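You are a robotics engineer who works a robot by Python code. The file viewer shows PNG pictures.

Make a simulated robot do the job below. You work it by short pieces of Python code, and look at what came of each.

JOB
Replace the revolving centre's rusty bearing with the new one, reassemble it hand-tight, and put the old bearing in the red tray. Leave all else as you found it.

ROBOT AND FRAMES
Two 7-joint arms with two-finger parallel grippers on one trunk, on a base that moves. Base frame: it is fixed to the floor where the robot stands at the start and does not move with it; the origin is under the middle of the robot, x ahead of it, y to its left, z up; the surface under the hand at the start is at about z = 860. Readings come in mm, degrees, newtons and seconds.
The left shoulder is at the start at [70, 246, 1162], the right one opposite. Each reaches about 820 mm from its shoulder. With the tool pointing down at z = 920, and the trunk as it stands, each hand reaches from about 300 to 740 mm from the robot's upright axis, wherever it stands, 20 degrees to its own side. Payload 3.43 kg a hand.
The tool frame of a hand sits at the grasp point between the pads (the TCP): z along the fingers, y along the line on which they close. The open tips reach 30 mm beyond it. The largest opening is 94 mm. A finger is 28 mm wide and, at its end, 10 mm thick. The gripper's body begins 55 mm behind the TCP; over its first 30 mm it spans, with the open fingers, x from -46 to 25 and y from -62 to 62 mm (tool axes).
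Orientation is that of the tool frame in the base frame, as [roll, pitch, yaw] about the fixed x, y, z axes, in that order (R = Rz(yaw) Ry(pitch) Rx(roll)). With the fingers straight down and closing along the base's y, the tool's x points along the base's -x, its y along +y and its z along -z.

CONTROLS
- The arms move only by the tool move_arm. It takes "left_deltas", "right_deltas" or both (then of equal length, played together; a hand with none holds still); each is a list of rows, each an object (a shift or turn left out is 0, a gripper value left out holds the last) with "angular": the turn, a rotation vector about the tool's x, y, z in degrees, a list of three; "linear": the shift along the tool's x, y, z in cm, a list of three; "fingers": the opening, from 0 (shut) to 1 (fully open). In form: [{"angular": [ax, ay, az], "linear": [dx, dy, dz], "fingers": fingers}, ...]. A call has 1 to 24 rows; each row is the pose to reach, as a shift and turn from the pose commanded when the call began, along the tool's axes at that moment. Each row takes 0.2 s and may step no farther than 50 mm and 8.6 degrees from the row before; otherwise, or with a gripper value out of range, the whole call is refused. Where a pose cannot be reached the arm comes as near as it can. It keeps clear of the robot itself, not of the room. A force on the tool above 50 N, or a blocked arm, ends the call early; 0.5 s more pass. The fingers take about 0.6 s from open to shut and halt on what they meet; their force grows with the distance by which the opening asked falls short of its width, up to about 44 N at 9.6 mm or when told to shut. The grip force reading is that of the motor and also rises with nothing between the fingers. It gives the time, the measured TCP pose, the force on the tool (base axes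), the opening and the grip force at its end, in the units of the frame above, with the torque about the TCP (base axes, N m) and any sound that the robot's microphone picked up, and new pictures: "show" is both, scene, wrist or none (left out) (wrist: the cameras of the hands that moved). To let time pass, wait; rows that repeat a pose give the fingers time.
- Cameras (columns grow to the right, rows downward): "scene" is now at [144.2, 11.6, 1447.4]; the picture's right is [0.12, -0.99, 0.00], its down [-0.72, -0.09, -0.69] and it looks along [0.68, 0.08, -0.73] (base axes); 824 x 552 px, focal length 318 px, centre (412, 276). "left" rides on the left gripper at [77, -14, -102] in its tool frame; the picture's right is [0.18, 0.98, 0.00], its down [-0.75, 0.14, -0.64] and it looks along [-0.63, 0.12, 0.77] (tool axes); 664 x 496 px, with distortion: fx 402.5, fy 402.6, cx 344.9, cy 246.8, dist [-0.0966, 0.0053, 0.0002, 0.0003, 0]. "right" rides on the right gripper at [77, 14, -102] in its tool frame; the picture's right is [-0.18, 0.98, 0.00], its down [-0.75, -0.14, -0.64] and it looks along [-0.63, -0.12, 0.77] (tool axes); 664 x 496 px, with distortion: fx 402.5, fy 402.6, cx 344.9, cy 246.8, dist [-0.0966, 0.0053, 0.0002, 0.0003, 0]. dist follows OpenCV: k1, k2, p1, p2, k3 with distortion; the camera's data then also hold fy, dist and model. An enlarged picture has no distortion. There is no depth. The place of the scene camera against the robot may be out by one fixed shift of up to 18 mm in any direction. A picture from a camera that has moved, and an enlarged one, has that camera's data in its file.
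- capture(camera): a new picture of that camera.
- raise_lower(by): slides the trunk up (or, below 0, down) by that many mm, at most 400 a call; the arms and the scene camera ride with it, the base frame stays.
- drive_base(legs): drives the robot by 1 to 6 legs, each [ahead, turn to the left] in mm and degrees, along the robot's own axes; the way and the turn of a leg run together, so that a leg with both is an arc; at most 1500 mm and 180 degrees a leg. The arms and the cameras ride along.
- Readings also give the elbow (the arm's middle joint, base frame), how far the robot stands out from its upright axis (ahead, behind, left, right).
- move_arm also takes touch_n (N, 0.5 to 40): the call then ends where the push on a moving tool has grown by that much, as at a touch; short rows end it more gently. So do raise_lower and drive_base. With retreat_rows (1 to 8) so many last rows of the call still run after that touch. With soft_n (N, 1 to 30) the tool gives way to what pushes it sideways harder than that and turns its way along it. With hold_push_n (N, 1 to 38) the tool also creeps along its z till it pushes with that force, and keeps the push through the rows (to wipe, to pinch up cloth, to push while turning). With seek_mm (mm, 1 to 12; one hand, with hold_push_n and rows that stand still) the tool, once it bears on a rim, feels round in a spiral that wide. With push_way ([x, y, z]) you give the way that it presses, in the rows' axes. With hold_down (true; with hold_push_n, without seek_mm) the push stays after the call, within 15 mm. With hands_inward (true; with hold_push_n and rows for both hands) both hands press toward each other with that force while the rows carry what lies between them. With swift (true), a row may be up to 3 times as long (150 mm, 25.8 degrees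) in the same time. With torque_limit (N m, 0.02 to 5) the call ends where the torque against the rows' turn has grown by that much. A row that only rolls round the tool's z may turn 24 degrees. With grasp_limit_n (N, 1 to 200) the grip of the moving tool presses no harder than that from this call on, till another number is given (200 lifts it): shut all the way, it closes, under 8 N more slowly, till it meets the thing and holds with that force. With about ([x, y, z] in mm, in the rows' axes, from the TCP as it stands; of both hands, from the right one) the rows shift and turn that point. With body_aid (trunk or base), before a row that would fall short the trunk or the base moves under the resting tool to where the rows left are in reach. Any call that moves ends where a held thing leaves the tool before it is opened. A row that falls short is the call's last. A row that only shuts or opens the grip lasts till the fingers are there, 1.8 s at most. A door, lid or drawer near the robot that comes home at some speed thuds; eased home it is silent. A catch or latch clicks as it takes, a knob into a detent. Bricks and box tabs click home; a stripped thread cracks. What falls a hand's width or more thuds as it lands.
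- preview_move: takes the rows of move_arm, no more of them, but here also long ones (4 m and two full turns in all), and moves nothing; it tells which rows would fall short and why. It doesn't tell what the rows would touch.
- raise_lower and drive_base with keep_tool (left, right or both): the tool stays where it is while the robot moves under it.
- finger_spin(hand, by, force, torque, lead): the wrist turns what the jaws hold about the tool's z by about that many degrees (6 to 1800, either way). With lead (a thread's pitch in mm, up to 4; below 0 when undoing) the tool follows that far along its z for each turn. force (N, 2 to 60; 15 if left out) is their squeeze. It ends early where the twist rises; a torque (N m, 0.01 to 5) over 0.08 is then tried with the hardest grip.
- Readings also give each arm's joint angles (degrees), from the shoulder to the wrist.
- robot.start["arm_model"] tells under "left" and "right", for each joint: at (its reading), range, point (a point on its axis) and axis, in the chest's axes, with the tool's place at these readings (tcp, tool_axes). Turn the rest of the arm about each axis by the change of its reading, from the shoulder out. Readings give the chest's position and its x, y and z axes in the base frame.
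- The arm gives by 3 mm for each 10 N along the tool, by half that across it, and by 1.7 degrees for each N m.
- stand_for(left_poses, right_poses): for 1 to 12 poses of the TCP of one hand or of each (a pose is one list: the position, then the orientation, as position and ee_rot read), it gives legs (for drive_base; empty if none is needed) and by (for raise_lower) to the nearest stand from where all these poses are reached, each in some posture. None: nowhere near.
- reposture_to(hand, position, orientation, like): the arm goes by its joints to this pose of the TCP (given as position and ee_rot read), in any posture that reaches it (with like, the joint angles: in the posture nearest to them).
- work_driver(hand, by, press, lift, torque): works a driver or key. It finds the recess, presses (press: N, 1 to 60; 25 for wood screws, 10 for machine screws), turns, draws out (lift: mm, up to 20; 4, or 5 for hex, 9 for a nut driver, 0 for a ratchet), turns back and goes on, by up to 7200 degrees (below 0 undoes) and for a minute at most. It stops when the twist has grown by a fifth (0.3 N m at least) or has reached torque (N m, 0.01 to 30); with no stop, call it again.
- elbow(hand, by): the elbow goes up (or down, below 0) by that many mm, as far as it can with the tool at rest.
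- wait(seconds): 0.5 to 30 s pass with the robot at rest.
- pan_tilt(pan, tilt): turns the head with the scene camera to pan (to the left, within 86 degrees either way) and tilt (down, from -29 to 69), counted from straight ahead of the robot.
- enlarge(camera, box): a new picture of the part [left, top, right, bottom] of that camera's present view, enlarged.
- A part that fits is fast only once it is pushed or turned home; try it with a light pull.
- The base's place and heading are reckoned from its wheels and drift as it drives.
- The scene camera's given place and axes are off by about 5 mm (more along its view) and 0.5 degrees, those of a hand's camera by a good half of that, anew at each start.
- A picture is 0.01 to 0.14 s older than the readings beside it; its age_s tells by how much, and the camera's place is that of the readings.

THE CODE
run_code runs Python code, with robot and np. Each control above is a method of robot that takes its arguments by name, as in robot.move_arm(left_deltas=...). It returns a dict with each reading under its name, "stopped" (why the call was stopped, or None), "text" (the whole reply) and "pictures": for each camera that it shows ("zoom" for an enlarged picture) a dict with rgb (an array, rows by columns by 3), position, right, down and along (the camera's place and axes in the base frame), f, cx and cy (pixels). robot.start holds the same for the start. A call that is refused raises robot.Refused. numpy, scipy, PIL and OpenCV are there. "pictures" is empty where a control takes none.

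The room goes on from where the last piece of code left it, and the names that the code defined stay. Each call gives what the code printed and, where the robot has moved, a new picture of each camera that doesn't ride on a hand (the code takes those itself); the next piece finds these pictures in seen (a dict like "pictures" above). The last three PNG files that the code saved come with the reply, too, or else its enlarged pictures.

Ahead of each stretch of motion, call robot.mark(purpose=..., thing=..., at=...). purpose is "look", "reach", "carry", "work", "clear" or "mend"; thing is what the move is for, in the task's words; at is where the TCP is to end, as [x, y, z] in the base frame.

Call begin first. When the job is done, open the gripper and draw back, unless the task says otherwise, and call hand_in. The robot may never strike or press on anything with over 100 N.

Request:
begin()

```text
The code runs in /workdir/runs/start0.
time_s: 0.0
left_position: [495.0, 283.9, 1152.6]
left_ee_rot: [179.9, 0.0, -180.0]
left_force: [0.0, 0.1, -0.2]
left_wrist_torque: [0.0, -0.01, 0.01]
left_opening: 93.9
left_gripper_force: 0.0
left_joint angles: [164.8, -1.0, -6.7, 95.9, 26.4, -81.8, 16.1]
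left_elbow: [172.6, 242.7, 1437.3]
right_position: [469.6, -152.9, 1129.3]
right_ee_rot: [-180.0, -0.1, 180.0]
right_force: [0.1, -0.6, 0.2]
right_wrist_torque: [-0.02, -0.02, 0.01]
right_opening: 93.9
right_gripper_force: 0.0
right_joint angles: [159.2, 17.6, 29.1, 102.5, -3.5, -81.4, 57.0]
right_elbow: [194.0, -320.3, 1417.8]
trunk travel left (down, up): [-742.0, 98.0]
robot x, y, heading: [-1.7, 1.7, 0.1]
stands out: [546.0, 272.0, 346.0, 391.0]
chest position: [-0.2, 0.4, 1161.1]
chest axes: [[1.0, 0.0, -0.0001], [0.0, 1.0, 0.0], [0.0001, 0.0, 1.0]]
head pan, tilt: [7.0, 46.7]
at 0 s; pictures: scene
```

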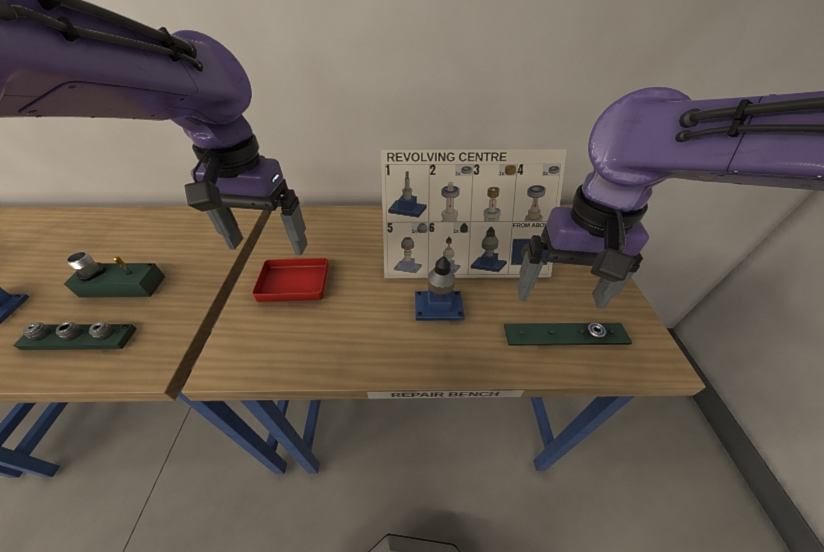

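```python
from PIL import Image
import cv2
def save(p,name):
    Image.fromarray(p['rgb']).save(name)
r=robot.enlarge(camera='scene',box=[376,140,576,290]); save(r['pictures']['zoom'],'a.png')
print(r['text']); print({k:(v if k!='rgb' else v.shape) for k,v in r['pictures']['zoom'].items()})
r=robot.enlarge(camera='scene',box=[390,240,500,330]); save(r['pictures']['zoom'],'b.png')
r=robot.enlarge(camera='scene',box=[495,290,645,370]); save(r['pictures']['zoom'],'c.png')
print(robot.start.keys())
print(robot.start['arm_model'])
```

```text
3.68 times; it has an f, cx and cy of its own
{'position': array([ 144.2,   11.6, 1447.4]), 'right': array([ 0.1221, -0.9925,  0.    ]), 'down': array([-0.7219, -0.0888, -0.6863]), 'along': array([ 0.6811,  0.0838, -0.7274]), 'f': 1172.1, 'cx': 176.5, 'cy': 500.5, 'age_s': 0.022, 'rgb': (552, 824, 3)}
dict_keys(['stopped', 'text', 'time_s', 'left_position', 'left_ee_rot', 'left_force', 'left_wrist_torque', 'left_opening', 'left_gripper_force', 'left_joint angles', 'left_elbow', 'right_position', 'right_ee_rot', 'right_force', 'right_wrist_torque', 'right_opening', 'right_gripper_force', 'right_joint angles', 'right_elbow', 'trunk travel left (down, up)', 'robot x, y, heading', 'stands out', 'chest position', 'chest axes', 'head pan, tilt', 'pictures', 'arm_model'])
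{'left': {'at': [164.78, -1.02, -6.74, 95.91, 26.37, -81.82, 16.13], 'range': [[-66.0, 170.0], [-23.0, 147.0], [-147.0, 147.0], [2.0, 144.0], [-164.0, 164.0], [-164.0, 164.0], [-172.0, 172.0]], 'point': [[69.8, 177.1, 0.1], [69.8, 246.3, 0.1], [92.6, 244.7, 83.9], [174.3, 244.6, 271.8], [284.1, 257.1, 261.3], [494.9, 284.1, 180.1], [494.9, 284.1, 125.1]], 'axis': [[0.0, -1.0, 0.0], [-0.9649, 0.0, 0.2625], [-0.2624, 0.0178, -0.9648], [-0.1086, 0.9929, 0.0479], [-0.9267, -0.1185, 0.3566], [-0.2409, -0.8318, 0.5001], [-0.0003, 0.0, 1.0]], 'slides': [False, False, False, False, False, False, False], 'tcp': [494.9, 284.1, -9.9], 'tool_axes': [[-1.0, 0.0001, -0.0003], [0.0001, 1.0, 0.0], [0.0003, 0.0, -1.0]]}, 'right': {'at': [159.16, 17.57, 29.09, 102.49, -3.5, -81.37, 57.04], 'range': [[-66.0, 170.0], [-23.0, 147.0], [-147.0, 147.0], [2.0, 144.0], [-164.0, 164.0], [-164.0, 164.0], [-172.0, 172.0]], 'point': [[69.8, -177.1, 0.1], [69.8, -246.3, 0.1], [99.3, -272.5, 77.5], [193.8, -319.9, 252.9], [292.1, -270.3, 238.8], [468.4, -152.5, 156.5], [468.5, -152.5, 101.5]], 'axis': [[0.0, -1.0, 0.0], [0.9346, 0.0, -0.3556], [0.339, -0.3019, 0.891], [-0.3605, 0.8331, 0.4194], [0.7751, 0.5178, -0.3622], [0.7267, -0.4714, -0.4996], [0.0007, 0.0, -1.0]], 'slides': [False, False, False, False, False, False, False], 'tcp': [468.6, -152.6, -33.5], 'tool_axes': [[-1.0, 0.0003, -0.0007], [0.0003, 1.0, 0.0], [0.0007, 0.0, -1.0]]}}
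at 0 s; pictures: a.png, b.png, c.png
```

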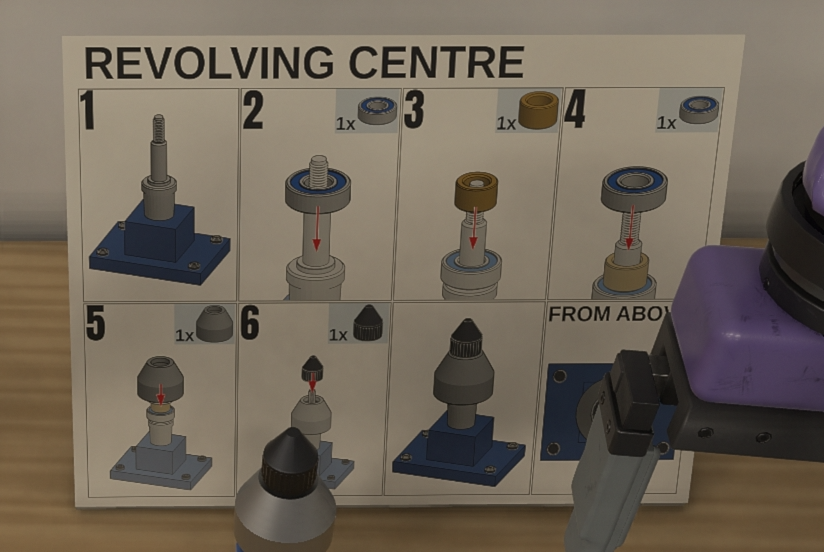

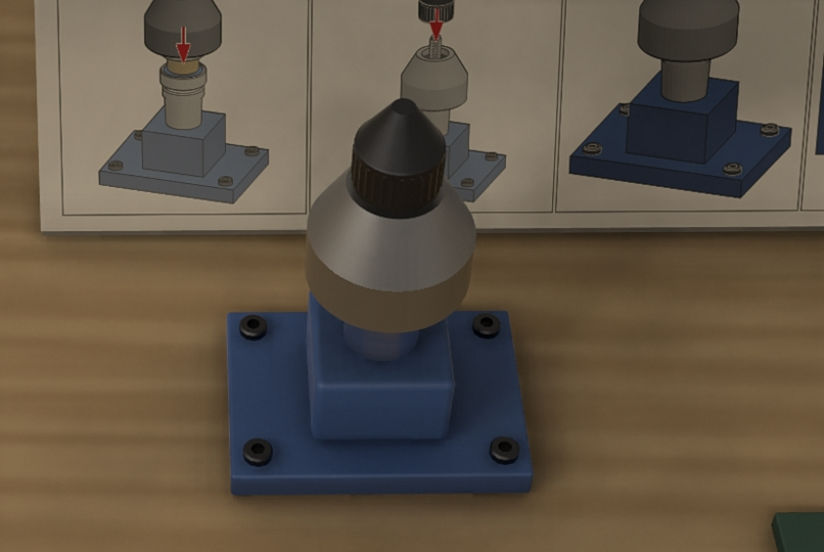

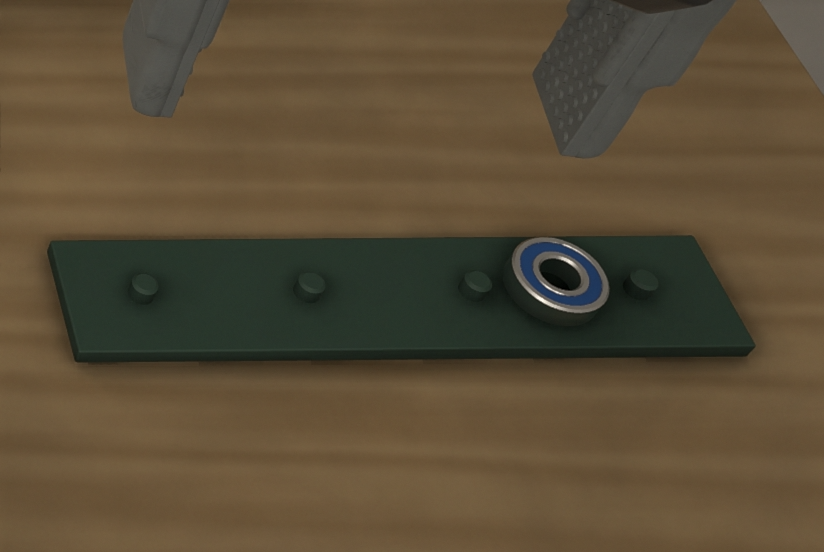

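```python
r=robot.capture(camera='right'); pR0=r['pictures']['right']; save(pR0,'a.png')
print({k:(v if k!='rgb' else v.shape) for k,v in pR0.items()})
r=robot.capture(camera='left'); pL0=r['pictures']['left']; save(pL0,'b.png')
print({k:(v if k!='rgb' else v.shape) for k,v in pL0.items()})
r=robot.enlarge(camera='scene',box=[0,220,200,370]); save(r['pictures']['zoom'],'c.png')
```

```text
{'position': array([ 391.3, -140.3, 1230.8]), 'right': array([ 1.841e-01,  9.828e-01, -7.000e-04]), 'down': array([ 0.7531, -0.1407,  0.6428]), 'along': array([ 0.6316, -0.119 , -0.7661]), 'f': 402.5, 'cx': 344.9, 'cy': 246.8, 'fy': 402.6, 'dist': array([-0.0966,  0.0053,  0.0002,  0.0003,  0.    ]), 'model': 'radial', 'age_s': 0.041, 'rgb': (496, 664, 3)}
{'position': array([ 419.1,  270.1, 1252. ]), 'right': array([-1.842e-01,  9.829e-01, -4.000e-04]), 'down': array([0.7527, 0.1413, 0.643 ]), 'along': array([ 0.6321,  0.1182, -0.7659]), 'f': 402.5, 'cx': 344.9, 'cy': 246.8, 'fy': 402.6, 'dist': array([-0.0966,  0.0053,  0.0002,  0.0003,  0.    ]), 'model': 'radial', 'age_s': 0.017, 'rgb': (496, 664, 3)}
at 0 s; pictures: a.png, b.png, c.png
```

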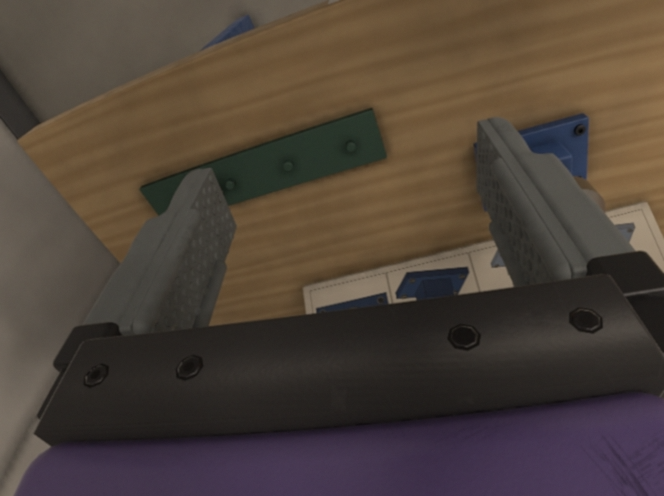

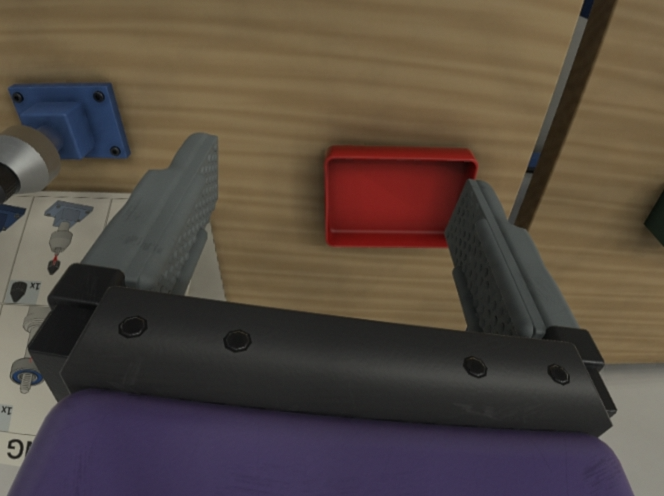

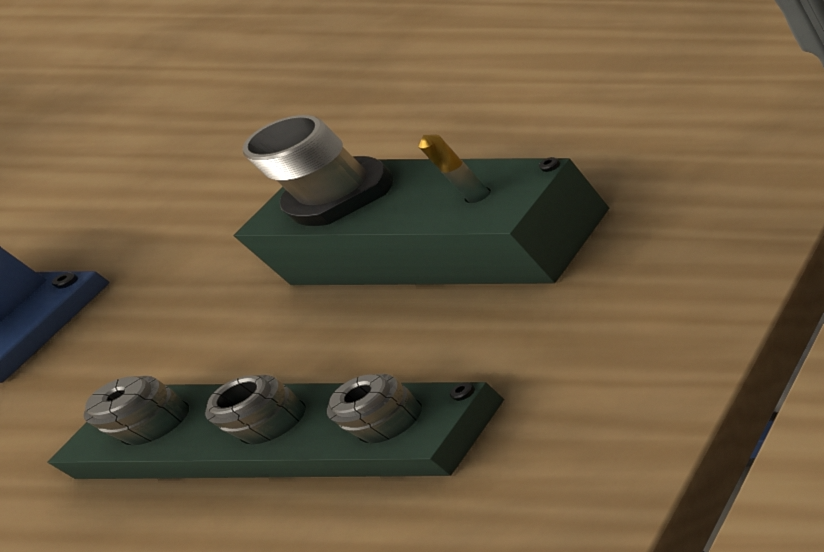

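```python
from scipy.spatial.transform import Rotation as Rot
from scipy.optimize import least_squares
def ray(p,u,v):
    fx=p['f']; fy=p.get('fy',fx)
    if 'dist' in p and p['dist'] is not None:
        K=np.array([[fx,0,p['cx']],[0,fy,p['cy']],[0,0,1.]])
        xy=cv2.undistortPoints(np.array([[[u,v]]],float),K,np.array(p['dist'],float))[0,0]
    else: xy=np.array([(u-p['cx'])/fx,(v-p['cy'])/fy])
    d=xy[0]*np.array(p['right'])+xy[1]*np.array(p['down'])+np.array(p['along'])
    return np.array(p['position'],float),d/np.linalg.norm(d)
def onz(p,u,v,z):
    o,d=ray(p,u,v); return o+d*(z-o[2])/d[2]
def proj(p,X):
    X=np.atleast_2d(np.array(X,float))-np.array(p['position'])
    x=X@np.array(p['right']); y=X@np.array(p['down']); z=X@np.array(p['along'])
    x=x/z;y=y/z
    if 'dist' in p and p['dist'] is not None:
        k1,k2,p1,p2,k3=p['dist']; r2=x*x+y*y; k=1+k1*r2+k2*r2*r2+k3*r2**3
        x,y=x*k+2*p1*x*y+p2*(r2+2*x*x), y*k+p1*(r2+2*y*y)+2*p2*x*y
    return np.stack([p['f']*x+p['cx'],p.get('fy',p['f'])*y+p['cy']],1)
def tri(obs):
    A=np.zeros((3,3));b=np.zeros(3);rs=[]
    for p,u,v in obs:
        o,d=ray(p,u,v);M=np.eye(3)-np.outer(d,d);A+=M;b+=M@o;rs.append((o,M))
    X=np.linalg.solve(A,b)
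    return X,[round(float(np.linalg.norm(M@(X-o))),1) for o,M in rs]
def zoom(cam,box,name=None):
    p=robot.enlarge(camera=cam,box=[int(b) for b in box])['pictures']['zoom']
    if name: save(p,name)
    return p
np.set_printoptions(precision=1,suppress=True)
pS0=robot.start['pictures']['scene']
zC=zoom('scene',[390,240,500,330])
zM=zoom('scene',[495,290,645,370])
zL=zoom('left',[0,70,170,210],'a.png')
zR=zoom('right',[470,90,640,230],'b.png')
zR2=zoom('right',[130,90,400,230],'c.png')
for z in (zC,zM,zL,zR,zR2): print({k:(v if k!='rgb' else v.shape) for k,v in z.items()})
```

```text
{'position': array([ 144.2,   11.6, 1447.4]), 'right': array([ 0.1, -1. ,  0. ]), 'down': array([-0.7, -0.1, -0.7]), 'along': array([ 0.7,  0.1, -0.7]), 'f': 1953.4, 'cx': 209.6, 'cy': 220.8, 'age_s': 0.022, 'rgb': (552, 824, 3)}
{'position': array([ 144.2,   11.6, 1447.4]), 'right': array([ 0.1, -1. ,  0. ]), 'down': array([-0.7, -0.1, -0.7]), 'along': array([ 0.7,  0.1, -0.7]), 'f': 1749.6, 'cx': -455.9, 'cy': -20.6, 'age_s': 0.022, 'rgb': (552, 824, 3)}
{'position': array([ 419.1,  270.1, 1252. ]), 'right': array([-0.2,  1. , -0. ]), 'down': array([0.8, 0.1, 0.6]), 'along': array([ 0.6,  0.1, -0.8]), 'f': 1251.2, 'cx': 1208.9, 'cy': 614.7, 'age_s': 0.017, 'rgb': (498, 664, 3)}
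{'position': array([ 391.3, -140.3, 1230.8]), 'right': array([ 0.2,  1. , -0. ]), 'down': array([ 0.8, -0.1,  0.6]), 'along': array([ 0.6, -0.1, -0.8]), 'f': 1315.4, 'cx': -395.1, 'cy': 553.4, 'age_s': 0.041, 'rgb': (498, 664, 3)}
{'position': array([ 391.3, -140.3, 1230.8]), 'right': array([ 0.2,  1. , -0. ]), 'down': array([ 0.8, -0.1,  0.6]), 'along': array([ 0.6, -0.1, -0.8]), 'f': 950.4, 'cx': 531.7, 'cy': 462.7, 'age_s': 0.041, 'rgb': (498, 664, 3)}
at 0 s; pictures: a.png, b.png, c.png
```

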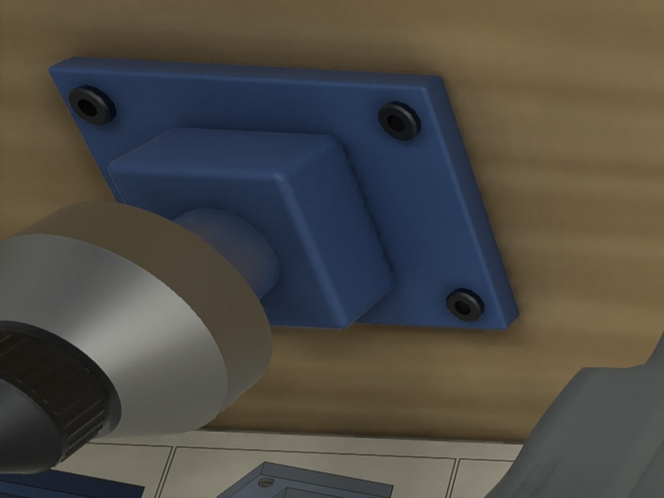

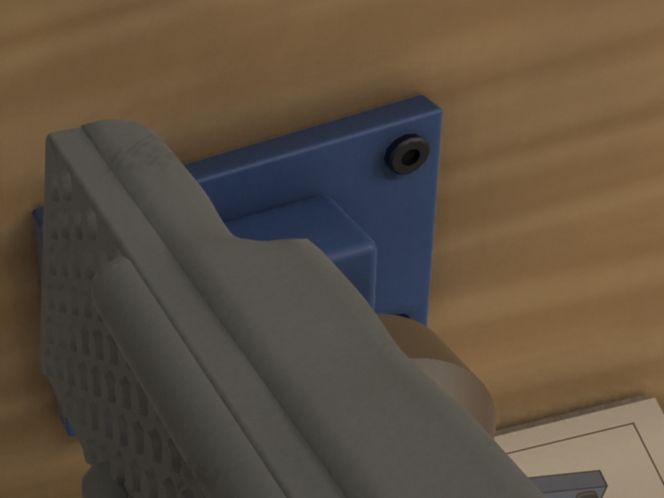

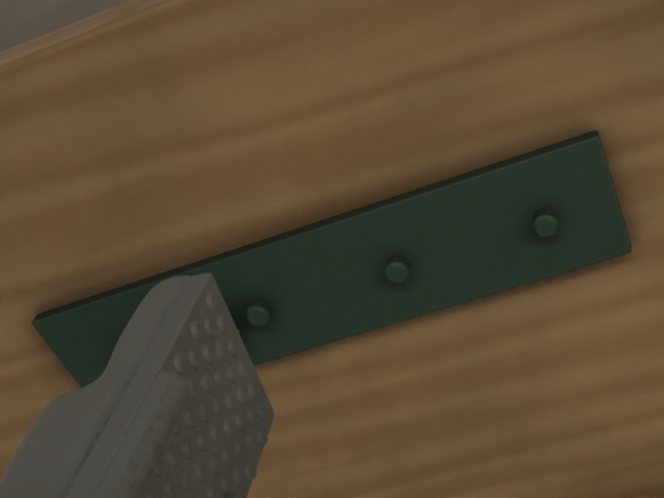

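```python
print('NL 3',tri([(zC,257,449),(zL,397,121),(zR,410,156)]))
print('NL hands',tri([(zL,397,121),(zR,410,156)]))
print('NR',tri([(zC,504,446),(zL,88,106)]))
print('FL',tri([(zC,253,324),(zL,463,306)]))
for z in (870,875,880):
    print(z,[onz(zC,*uv,z) for uv in [(257,449),(504,446),(253,324),(486,322)]])
    print(z,[onz(zL,*uv,z) for uv in [(397,121),(88,106),(463,306)]], onz(zR,410,156,z))
print('pegs')
for a,b in [((143,285),(546,225)),((310,284),(397,271)),((476,282),(257,315))]:
    print(tri([(zM,*a),(zR2,*b)]))
for uv in [(143,285),(310,284),(476,282),(642,281),(560,275)]: print(onz(zM,*uv,872))
```

```text
NL 3 (array([585. ,  52.7, 866.5]), [9.3, 5.6, 5.4])
NL hands (array([586.5,  56.2, 871.9]), [1.9, 1.9])
NR (array([605.9, -46.4, 850.8]), [4.9, 4.9])
FL (array([655.1,  54.9, 850.6]), [5.0, 5.0])
870 [array([573. ,  46.9, 870. ]), array([585.4, -42.8, 870. ]), array([632.4,  54.7, 870. ]), array([644.4, -34.7, 870. ])]
870 [array([589.5,  54.5, 870. ]), array([601.8, -34.8, 870. ]), array([649. ,  62.4, 870. ])] [585.4  56.9 870. ]
875 [array([569.3,  46.6, 875. ]), array([581.6, -42.4, 875. ]), array([628.2,  54.4, 875. ]), array([640.1, -34.3, 875. ])]
875 [array([587.2,  57.3, 875. ]), array([599.4, -30.8, 875. ]), array([646. ,  65.1, 875. ])] [582.7  54.1 875. ]
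880 [array([565.6,  46.3, 880. ]), array([577.8, -41.9, 880. ]), array([623.9,  54. , 880. ]), array([635.8, -33.9, 880. ])]
880 [array([585. ,  60.1, 880. ]), array([597. , -26.9, 880. ]), array([643. ,  67.8, 880. ])] [580.   51.4 880. ]
pegs
(array([ 562.8, -172.1,  862.2]), [7.0, 7.0])
(array([ 582.2, -244.2,  844.8]), [6.6, 6.6])
(array([ 613. , -329.7,  811.3]), [4.9, 4.9])
[ 549.5 -172.7  872. ]
[ 557.9 -237.2  872. ]
[ 566.7 -301.4  872. ]
[ 575.1 -365.5  872. ]
[ 574.1 -334.7  872. ]
at 0 s; pictures: none, as the robot has not moved
```

```python
zB=zoom('scene',[570,310,630,350],'a.png')
zS1=zoom('scene',[425,158,560,225],'b.png')
zS2=zoom('left',[0,180,130,440],'c.png')
im=Image.open('c.png').rotate(180); im.save('c.png')
```

```text
at 0 s; pictures: a.png, b.png, c.png
```

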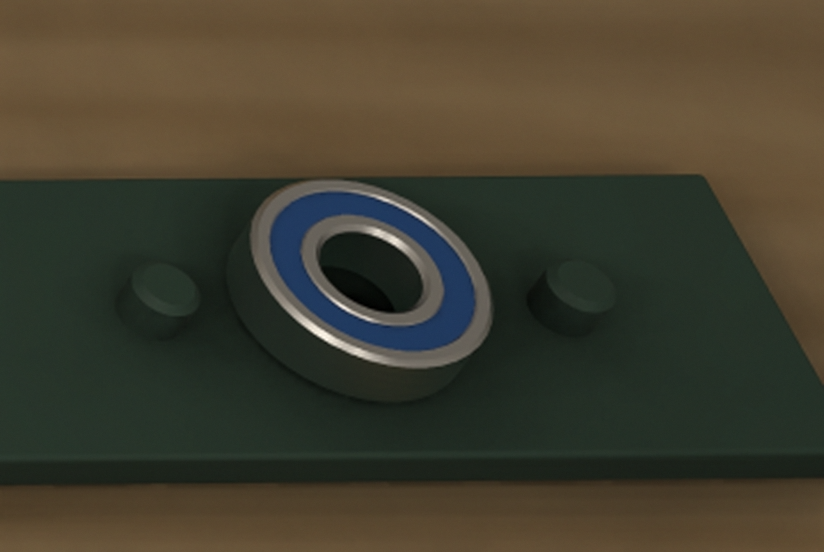

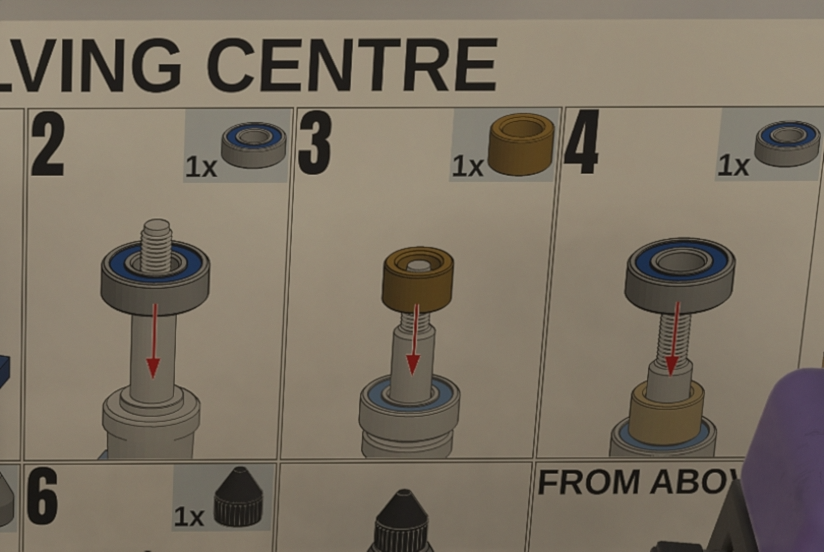

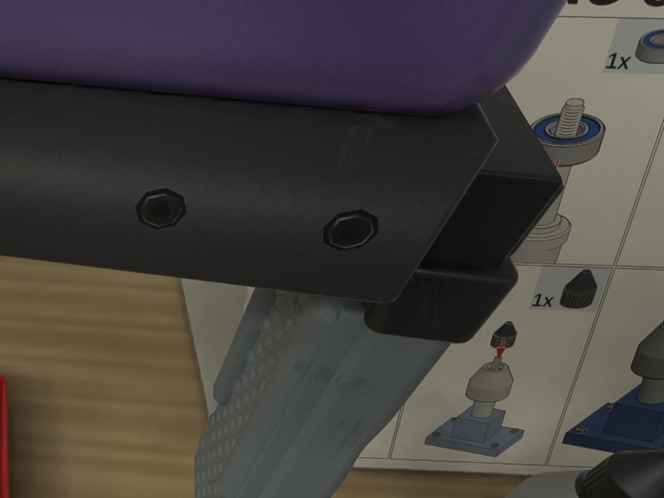

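```python
zT=zoom('scene',[240,245,345,315],'a.png')
zTL=zoom('left',[305,125,500,270],'b.png')
zC2=zoom('scene',[405,248,480,300],'c.png')
```

```text
at 0 s; pictures: a.png, b.png, c.png
```

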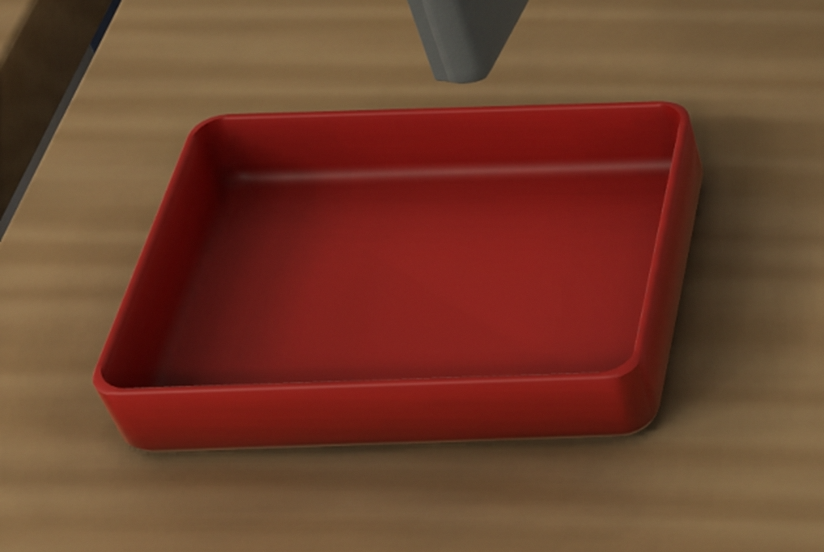

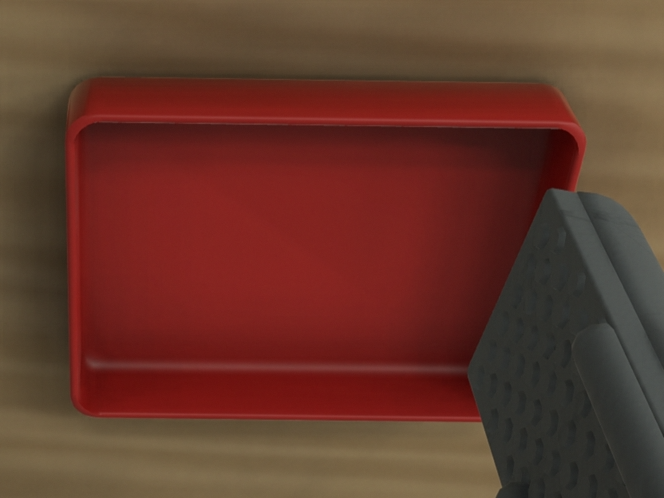

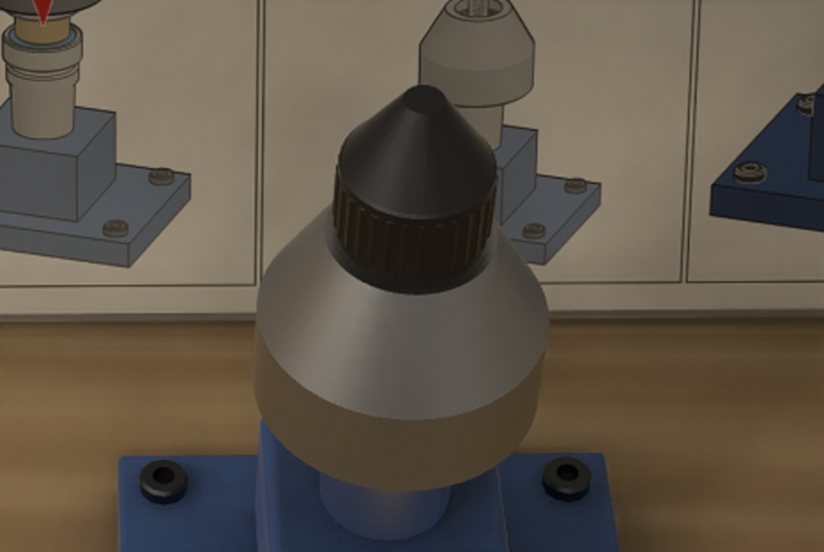

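```python
CAL={'scene':np.zeros(6),'left':np.zeros(6),'right':np.zeros(6)}
def corr(p,cam,c=None):
    c=CAL[cam] if c is None else c
    M=np.stack([p['right'],p['down'],p['along']],1).astype(float)
    U,_,Vt=np.linalg.svd(M); M=U@Vt
    M2=M@Rot.from_rotvec(np.radians(c[3:])).as_matrix()
    q=dict(p); q['position']=np.array(p['position'])+M@c[:3]
    q['right'],q['down'],q['along']=M2[:,0],M2[:,1],M2[:,2]
    return q
OBS={
'bNL':[('scene',zC,257,449),('left',zL,397,121),('right',zR,410,156)],
'bNR':[('scene',zC,504,446),('left',zL,88,106)],
'bFL':[('scene',zC,253,324),('left',zL,463,306)],
'p1':[('scene',zM,145,284),('right',zR2,546,225)],
'p2':[('scene',zM,312,283),('right',zR2,397,271)],
'p3':[('scene',zM,478,282),('right',zR2,257,315)],
'mNL':[('scene',zM,78,352),('right',zR2,599,136)],
'mFL':[('scene',zM,51,241),('right',zR2,632,251)],
'mNR':[('scene',zM,755,346),('right',zR2,34,320)],
'tNL':[('scene',zT,97,388),('left',zTL,579,130)],
'tNR':[('scene',zT,633,372),('left',zTL,73,125)],
'tFR':[('scene',zT,683,105),('left',zTL,77,412)],
}
GROUPS=[['bNL','bNR','bFL'],['p1','p2','p3'],['mNL','mFL','mNR'],['tNL','tNR','tFR']]
SIG={'scene':np.array([10,10,12,.4,.4,.4]),'left':np.array([2,2,3,.25,.25,.25]),'right':np.array([2,2,3,.25,.25,.25])}
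def bundle(verbose=True):
    names=list(OBS); cams=list(CAL)
    X0=[tri([(corr(p,c),u,v) for c,p,u,v in OBS[n]])[0] for n in names]
    def f(x):
        cal={c:x[6*i:6*i+6] for i,c in enumerate(cams)}; P=dict(zip(names,x[18:].reshape(-1,3)))
        r=[]
        for n in names:
            for c,p,u,v in OBS[n]:
                q=corr(p,c,cal[c]); r+=list((proj(q,P[n])[0]-[u,v])/p['f']/0.0012)
        for c in cams: r+=list(cal[c]/SIG[c])
        for g in GROUPS:
            zs=np.array([P[n][2] for n in g if n in P]); r+=list((zs-zs.mean())/0.2)
        return np.array(r)
    s=least_squares(f,np.concatenate([CAL[c] for c in cams]+X0))
    for i,c in enumerate(cams): CAL[c]=s.x[6*i:6*i+6]
    P=dict(zip(names,s.x[18:].reshape(-1,3)))
    sd=np.sqrt(np.diag(np.linalg.inv(s.jac.T@s.jac)))
    if verbose:
        print('cost',s.cost,len(s.fun)-len(s.x))
        for c in cams: print(c,np.round(CAL[c],2).tolist())
        for i,n in enumerate(names): print(n,P[n],sd[18+3*i:21+3*i])
    return P
P=bundle()
from PIL import ImageDraw
def overlay(p,cam,circles,name,scale=1):
    q=corr(p,cam); im=Image.fromarray(p['rgb']); 
    if scale!=1: im=im.resize((int(im.width*scale),int(im.height*scale)),Image.LANCZOS)
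    d=ImageDraw.Draw(im)
    t=np.linspace(0,2*np.pi,60,endpoint=False)
    for (x,y,z,r) in circles:
        uv=(proj(q,np.stack([x+r*np.cos(t),y+r*np.sin(t),z+0*t],1))+0.5)*scale-0.5
        for u,v in uv: d.ellipse([u-.6,v-.6,u+.6,v+.6],fill=(0,255,0))
    im.save(name)
ctr=(P['bNR']+P['bFL'])/2; print('centre',ctr)
def axisz(p,cam,u,v,xy,r=0):
    # height at which the ray meets near side of cylinder radius r (r=0: nearest point to axis); 
    o,d=ray(corr(p,cam),u,v); w=o[:2]-np.array(xy[:2]); a=d[:2]@d[:2]; b=w@d[:2]
    t=-b/a; dist=np.linalg.norm(w+t*d[:2])
    if r>dist: t-=np.sqrt((r*r-dist*dist)/a)
    return round(float(o[2]+t*d[2]),1),round(float(dist),1)
for n,uv in dict(tip=(421,99),capL=(336,170),capR=(499,172),hL=(256,320),hR=(550,320),hbL=(254,385),hbR=(540,390),shL=(320,490),shR=(451,490)).items(): print(n,axisz(zC2,'scene',*uv,ctr))
```

```text
cost 5.716871753509578 26
scene [-8.03, -9.01, 10.3, 0.18, 0.29, -0.14]
left [0.37, -0.42, -4.41, 0.11, 0.01, -0.08]
right [-0.22, 0.15, 4.02, -0.04, -0.11, 0.13]
bNL [586.6  53.2 871.5] [2.9 2.  4.2]
bNR [599.1 -36.6 871.5] [3.1 2.4 4.2]
bFL [646.3  61.1 871.4] [3.3 2.1 4.2]
p1 [ 566.4 -168.3  870. ] [3.3 2.7 5.4]
p2 [ 575.2 -233.5  870. ] [3.5 3.3 5.4]
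p3 [ 584.4 -298.9  870. ] [3.7 4.  5.4]
mNL [ 536.8 -141.8  863.1] [2.8 2.6 5. ]
mFL [ 588.  -135.2  863.1] [3.3 2.6 5. ]
mNR [ 572.  -400.8  863.1] [3.4 5.1 5. ]
tNL [583.5 439.7 883.3] [3.3 4.2 5. ]
tNR [610.4 287.  883.3] [3.4 2.7 4.9]
tFR [722.8 306.4 883.3] [4.6 3.  4.9]
centre [622.7  12.2 871.5]
tip (1014.0, 0.6)
capL (993.9, 15.3)
capR (997.8, 15.5)
hL (951.2, 28.8)
hR (960.2, 29.2)
hbL (931.8, 28.5)
hbR (939.6, 29.3)
shL (899.5, 13.2)
shR (904.2, 14.2)
at 0 s; pictures: none, as the robot has not moved
```

```python
for n,(uv,r) in dict(capcone=((415,220),15),knurlbot=((413,282),15.3),capbot=((413,293),15),hcone=((400,419),29),hbot=((395,490),29),shbot=((387,538),14)).items(): print(n,axisz(zC2,'scene',*uv,ctr,r))
x,y=ctr[:2]
C=[(x,y,1014,3),(x,y,995,15),(x,y,976,15),(x,y,954,29),(x,y,935,29),(x,y,900,14)]
overlay(zC2,'scene',C,'a.png'); overlay(zL,'left',C,'b.png')
def fitcirc(p,cam,pts,z):
    Q=np.array([onz(corr(p,cam),u,v,z)[:2] for u,v in pts])
    s=least_squares(lambda a:np.linalg.norm(Q-a[:2],axis=1)-a[2],[*Q.mean(0),10]); return s.x,np.abs(s.fun).max()
print(fitcirc(zB,'scene',[(250,228),(330,180),(492,310),(415,367),(300,322),(445,228)],874))
print(fitcirc(zB,'scene',[(320,255),(353,231),(423,290),(392,313)],874))
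print(fitcirc(zB,'scene',[(226,275),(255,337),(320,387),(390,402),(445,387)],863))
print(fitcirc(zB,'scene',[(545,280),(570,260),(616,295),(590,313)],870))
```

```text
capcone (997.1, 0.7)
knurlbot (980.7, 1.6)
capbot (977.3, 1.8)
hcone (956.7, 2.0)
hbot (935.5, 2.5)
shbot (902.4, 1.9)
(array([ 588.5, -328.7,   17.4]), np.float64(0.21687553695826267))
(array([ 588.6, -328.9,    7.5]), np.float64(0.059270328210038414))
(array([ 589.6, -329.8,   17.7]), np.float64(0.1944350856418282))
(array([ 592.8, -363.2,    5.1]), np.float64(0.1100382036863099))
at 0 s; pictures: a.png, b.png
```

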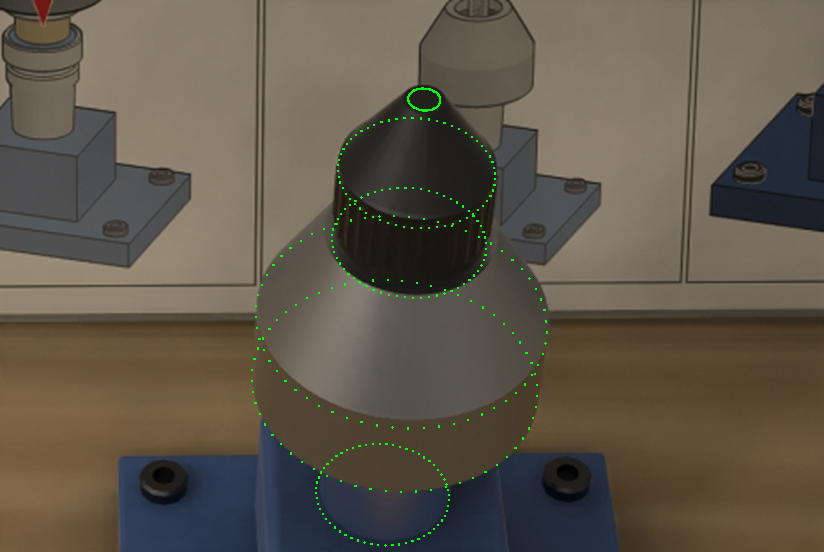

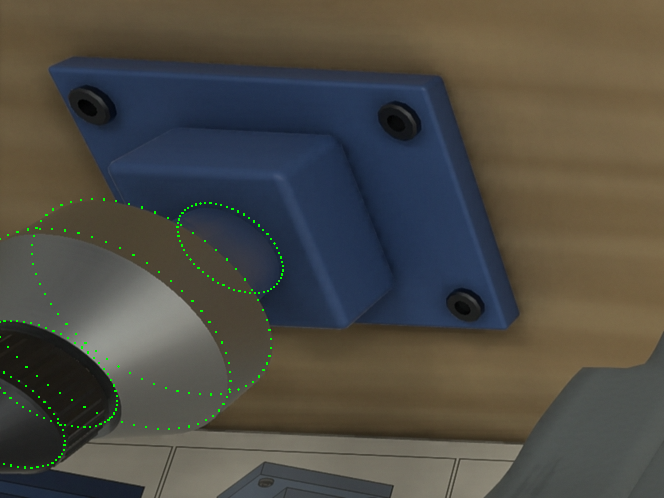

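```python
from scipy.spatial.transform import Slerp
ST=dict(robot.start)
def upd(r,hand='right',quiet=False):
    global ST
    for k,v in r.items():
        if k not in('pictures',): ST[k]=v
    if not quiet:
        print('t',r.get('time_s'),'stopped:',r['stopped'],'| pos',r.get(hand+'_position'),'rot',r.get(hand+'_ee_rot'),'F',r.get(hand+'_force'),'T',np.round(r.get(hand+'_wrist_torque'),2).tolist(),'open',r.get(hand+'_opening'),'gf',r.get(hand+'_gripper_force'))
        for l in r['text'].split('\n'):
            if any(w in l.lower() for w in('sound','heard','click','thud','mean')): print('   ',l)
    return r
def pose(hand): return np.array(ST[hand+'_position'],float),Rot.from_euler('xyz',ST[hand+'_ee_rot'],degrees=True)
def Rdown(yaw): return Rot.from_euler('xyz',[180,0,180+yaw],degrees=True)
def mkrows(hand,pts,R1=None,fingers=None,step=35,astep=7,blend=30,nmin=2,fspan=(0,1),rspan=(0,1)):
    p0,R0=pose(hand); pts=[p0]+[np.array(p,float) for p in pts]
    path=[pts[0]]
    for i in range(1,len(pts)-1):
        a,b,c=pts[i-1],pts[i],pts[i+1]; la=np.linalg.norm(b-a); lc=np.linalg.norm(c-b)
        s=b+(a-b)/la*min(blend,la*0.5); e=b+(c-b)/lc*min(blend,lc*0.5)
        for t in np.linspace(0,1,12): path.append((1-t)**2*s+2*t*(1-t)*b+t*t*e)
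    path.append(pts[-1]); path=np.array(path)
    S=np.r_[0,np.cumsum(np.linalg.norm(np.diff(path,axis=0),axis=1))]; L=S[-1]
    rv=(R0.inv()*R1).as_rotvec(degrees=True) if R1 is not None else np.zeros(3)
    f0=ST[hand+'_opening']/94.
    for n in range(nmin,25):
        t=np.arange(1,n+1)/n; s=0.35*t+0.65*(3*t*t-2*t**3)
        sr=np.clip((s-rspan[0])/(rspan[1]-rspan[0]),0,1)
        if np.diff(np.r_[0,s]).max()*L<=step and np.diff(np.r_[0,sr]).max()*np.linalg.norm(rv)<=astep: break
    rows=[]
    for si,ri in zip(s,sr):
        p=np.array([np.interp(si*L,S,path[:,k]) for k in range(3)])
        row={'linear':(R0.inv().apply(p-p0)/10).tolist(),'angular':(rv*ri).tolist()}
        if fingers is not None:
            sf=np.clip((si-fspan[0])/(fspan[1]-fspan[0]),0,1)
            if sf>0: row['fingers']=float(np.clip(f0+(fingers/94.-f0)*sf,0,1))
        rows.append(row)
    return rows
def go(hand,pts,R1=None,fingers=None,step=35,astep=7,blend=30,nmin=2,fspan=(0,1),rspan=(0,1),**kw):
    rows=mkrows(hand,pts,R1,fingers,step,astep,blend,nmin,fspan,rspan)
    return upd(robot.move_arm(**{hand+'_deltas':rows},**kw),hand)
print('sheet',[onz(corr(pS0,'scene'),u,277,860) for u in (384,470,553)])
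tgt=[622.7,12.2,1068]
rows=mkrows('right',[tgt],Rdown(0),56)
print(len(rows),robot.preview_move(right_deltas=rows)['text'])
print(robot.stand_for(right_poses=[[622,12,960,180,0,180],[588,-329,893,180,0,240],[588,-329,893,180,0,130],[650,-215,893,180,0,180],[622,12,1080,180,0,180]],left_poses=[[622,12,960,180,0,180],[653,373,895,180,0,180]])['text'])
robot.mark(purpose='reach',thing="revolving centre's cone tip",at=[622.7,12.2,1009])
r=go('right',[tgt],Rdown(0),56,show='wrist'); pR1=r['pictures']['right']; save(pR1,'a.png')
print(r['text'])
```

```text
sheet [array([697.2, 155. , 860. ]), array([724.5, -61.1, 860. ]), array([ 751. , -270.3,  860. ])]
9 every row is in reach
legs: [[150.0, 0.0]]
by: 0.0
t 2.5 stopped: None | pos [622.7, 14.3, 1068.2] rot [-179.7, 0.3, 179.9] F [0.5, 0.1, 0.3] T [0.04, 0.03, 0.03] open 54.9 gf 0.0
time_s: 2.5
left_position: [495.1, 283.9, 1152.6]
left_ee_rot: [179.9, 0.0, -180.0]
left_force: [-0.2, 0.5, -0.9]
left_wrist_torque: [0.02, 0.0, 0.01]
left_opening: 93.9
left_gripper_force: 0.1
left_joint angles: [164.7, -1.0, -6.7, 95.9, 26.4, -81.8, 16.1]
left_elbow: [172.4, 245.4, 1433.8]
right_position: [622.7, 14.3, 1068.2]
right_ee_rot: [-179.7, 0.3, 179.9]
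right_force: [0.5, 0.1, 0.3]
right_wrist_torque: [0.04, 0.03, 0.03]
right_opening: 54.9
right_gripper_force: 0.0
right_joint angles: [115.2, -16.7, 32.7, 30.8, 9.3, -103.5, 63.4]
right_elbow: [328.3, -149.2, 1255.7]
right joints allow a turn about the tool's z of: [110.0, -250.0]
trunk travel left (down, up): [-742.0, 98.0]
robot x, y, heading: [-1.7, 1.7, 0.1]
stands out: [680.0, 272.0, 346.0, 314.0]
chest position: [-0.4, 0.4, 1161.1]
chest axes: [[1.0, 0.0, 0.0], [0.0, 1.0, 0.0], [0.0, 0.0, 1.0]]
head pan, tilt: [7.0, 46.7]
at 3 s; pictures: scene, a.png
```

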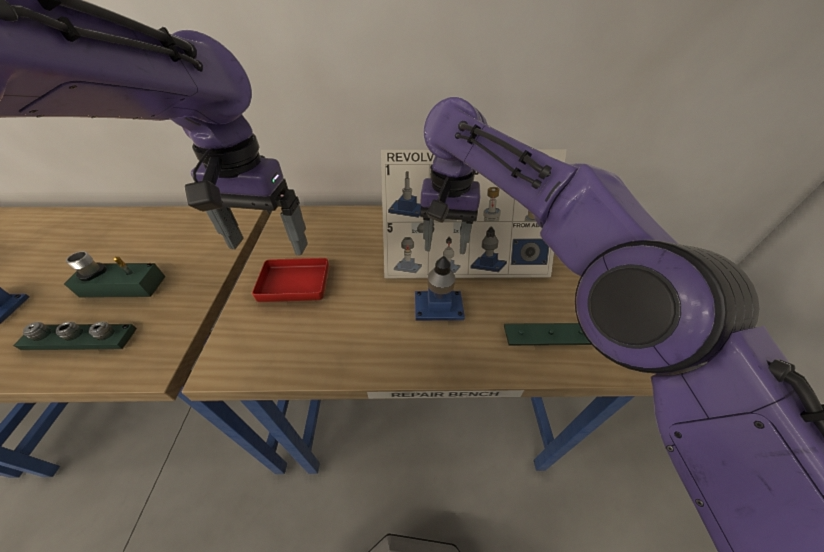

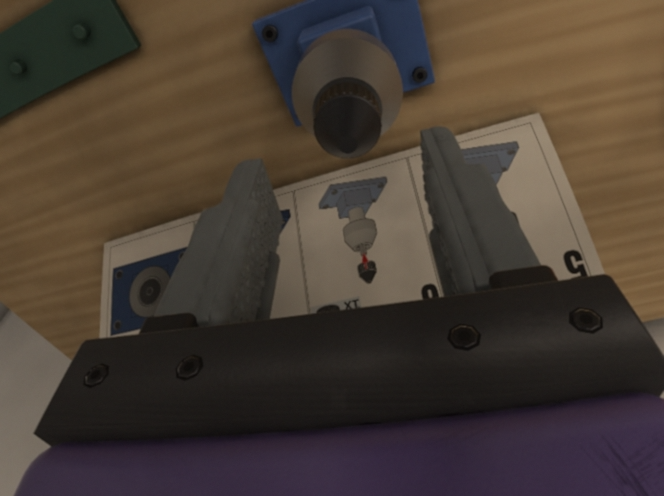

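```python
for p in [[622,12,1008,180,0,180],[622,12,960,180,0,180],[588,-329,893,180,0,240],[588,-329,893,180,0,130],[650,-215,893,180,0,180],[570,-201,893,180,0,130],[630,-125,893,180,0,180],[622,12,1080,180,0,180]]:
    print('R',p,robot.stand_for(right_poses=[p])['text'].replace('\n',' '))
for p in [[622,12,960,180,0,180],[653,373,895,180,0,180]]:
    print('L',p,robot.stand_for(left_poses=[p])['text'].replace('\n',' '))
print('edge',[onz(corr(pS0,'scene'),u,v,860) for u,v in ((185,391),(440,390),(703,387))])
print('legs',[onz(corr(pS0,'scene'),u,v,0) for u,v in ((314,474),(540,470))])
print('base front',[onz(corr(pS0,'scene'),u,v,z) for u,v in ((388,535),(453,544)) for z in (200,300)])
zR3=zoom('right',[235,0,455,165],'a.png')
zR4=zoom('right',[0,0,170,128],'b.png')
```

```text
R [622, 12, 1008, 180, 0, 180] legs: [[150.0, 0.0]] by: 0.0
R [622, 12, 960, 180, 0, 180] legs: [[150.0, 0.0]] by: 0.0
R [588, -329, 893, 180, 0, 240] legs: [[75.0, 0.0]] by: 0.0
R [588, -329, 893, 180, 0, 130] legs: [[75.0, 0.0]] by: 0.0
R [650, -215, 893, 180, 0, 180] legs: [[150.0, 0.0]] by: 0.0
R [570, -201, 893, 180, 0, 130] legs: [] by: -100.0
R [630, -125, 893, 180, 0, 180] legs: [[0.0, 45.0], [106.1, 0.0], [0.0, -45.0]] by: 0.0
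R [622, 12, 1080, 180, 0, 180] legs: [[150.0, 0.0]] by: 0.0
L [622, 12, 960, 180, 0, 180] legs: [[0.0, -45.0], [106.1, 0.0], [0.0, 45.0]] by: 0.0
L [653, 373, 895, 180, 0, 180] legs: [[150.0, 0.0]] by: 0.0
edge [array([359.7, 473.2, 860. ]), array([420.5,  -3.3, 860. ]), array([ 488.3, -503.4,  860. ])]
legs [array([406.8, 432. ,   0. ]), array([ 529.1, -453.7,    0. ])]
base front [array([243.9,  98.7, 200. ]), array([236.9,  92.5, 300. ]), array([246.7, -98.4, 200. ]), array([239.5, -88.8, 300. ])]
at 3 s; pictures: scene, a.png, b.png
```

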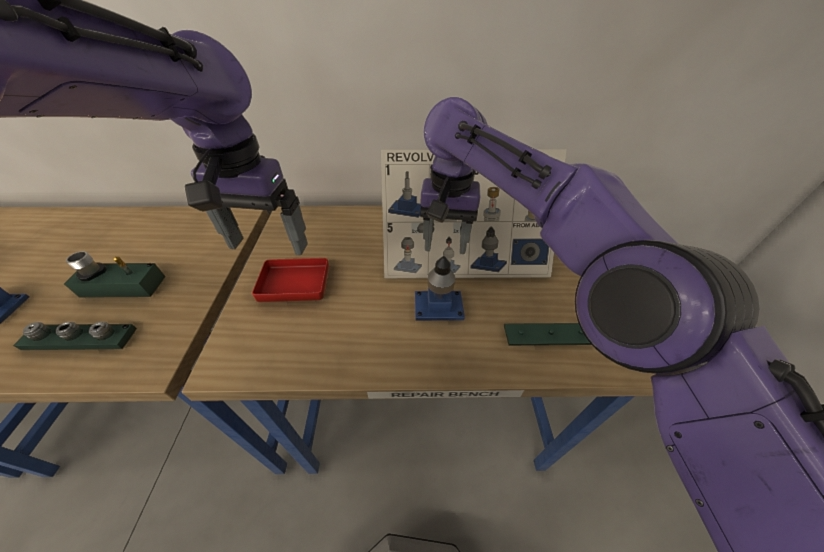

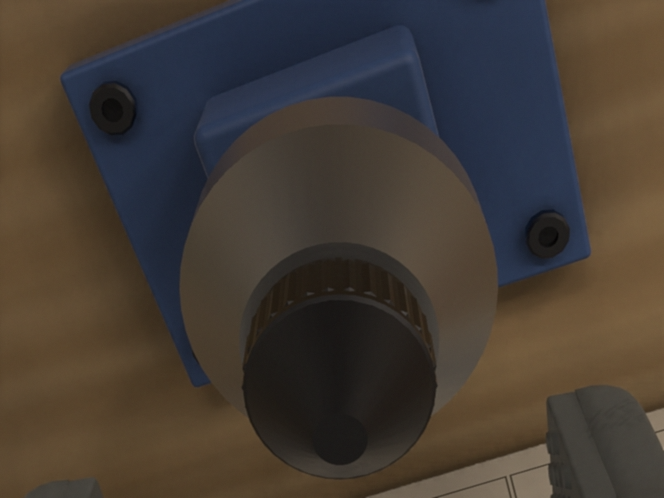

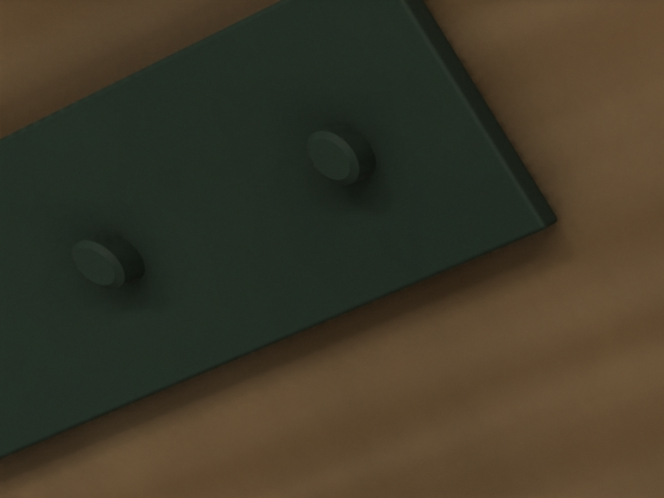

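```python
OBS['bNR'].append(('right',zR3,111.5,110)); OBS['bFL'].append(('right',zR3,548.5,236.5))
OBS['p1'].append(('right',zR4,333,157)); OBS['p2'].append(('right',zR4,98,263)); OBS['mFL'].append(('right',zR4,545,226))
OBS['tip']=[('scene',zC2,421.5,99),('right',zR3,342,439)]
P=bundle(); print((P['bNR']+P['bFL'])/2)
robot.mark(purpose='reach',thing="revolving centre's cone tip",at=[622.7,12.2,1009])
r=upd(robot.drive_base(legs=[[120,0]],keep_tool='right')); print(r['text'])
zR5=zoom('right',[235,0,455,165],'a.png')
```

```text
cost 6.72870270973093 37
scene [-5.91, -8.82, 11.7, 0.22, 0.14, -0.14]
left [0.23, -0.22, -5.23, 0.12, -0.06, -0.09]
right [0.02, -0.11, 4.64, -0.05, -0.02, 0.15]
bNL [585.7  52.9 873.4] [2.  1.8 2.5]
bNR [598.1 -36.8 873.4] [2.1 2.  2.5]
bFL [645.5  60.9 873.4] [2.1 1.8 2.5]
p1 [ 565.1 -167.2  873. ] [2.1 1.9 2.2]
p2 [ 573.8 -231.7  873. ] [2.2 2.  2.2]
p3 [ 582.8 -296.5  873. ] [2.3 2.  2.2]
mNL [ 536.  -141.   865.7] [2.1 2.  2.3]
mFL [ 586.7 -134.4  865.7] [2.1 2.  2.3]
mNR [ 570.9 -397.7  865.7] [2.4 2.4 2.3]
tNL [583.  438.7 884.5] [2.7 2.7 4.1]
tNR [609.9 286.2 884.5] [2.7 1.8 4.1]
tFR [722.1 305.6 884.5] [3.6 2.  4.1]
tip [ 620.6   12.6 1016.2] [2.3 1.7 3.4]
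[621.8  12.1 873.4]
t 5.8 stopped: None | pos [623.0, 12.5, 1068.7] rot [-179.8, 0.4, 179.9] F [-0.2, 0.0, -0.2] T [-0.01, -0.03, 0.01] open 54.9 gf 0.0
time_s: 5.8
left_position: [614.9, 284.2, 1152.6]
left_ee_rot: [179.9, 0.0, -180.0]
left_force: [0.0, 0.4, -0.7]
left_wrist_torque: [-0.01, 0.0, 0.02]
left_opening: 93.9
left_gripper_force: 0.0
left_joint angles: [164.7, -1.0, -6.7, 95.9, 26.4, -81.8, 16.1]
left_elbow: [296.1, 244.6, 1432.9]
right_position: [623.0, 12.5, 1068.7]
right_ee_rot: [-179.8, 0.4, 179.9]
right_force: [-0.2, 0.0, -0.2]
right_wrist_torque: [-0.01, -0.03, 0.01]
right_opening: 54.9
right_gripper_force: 0.0
right_joint angles: [142.2, -6.9, 37.6, 81.2, 2.1, -77.0, 64.8]
right_elbow: [381.6, -189.4, 1373.2]
trunk travel left (down, up): [-742.0, 98.0]
robot x, y, heading: [115.7, -3.9, 0.1]
stands out: [559.0, 272.0, 346.0, 309.0]
chest position: [120.5, 0.0, 1162.2]
chest axes: [[1.0, -0.0002, 0.0003], [0.0002, 1.0, -0.0001], [-0.0003, 0.0001, 1.0]]
head pan, tilt: [7.0, 46.7]
at 6 s; pictures: scene, a.png
```

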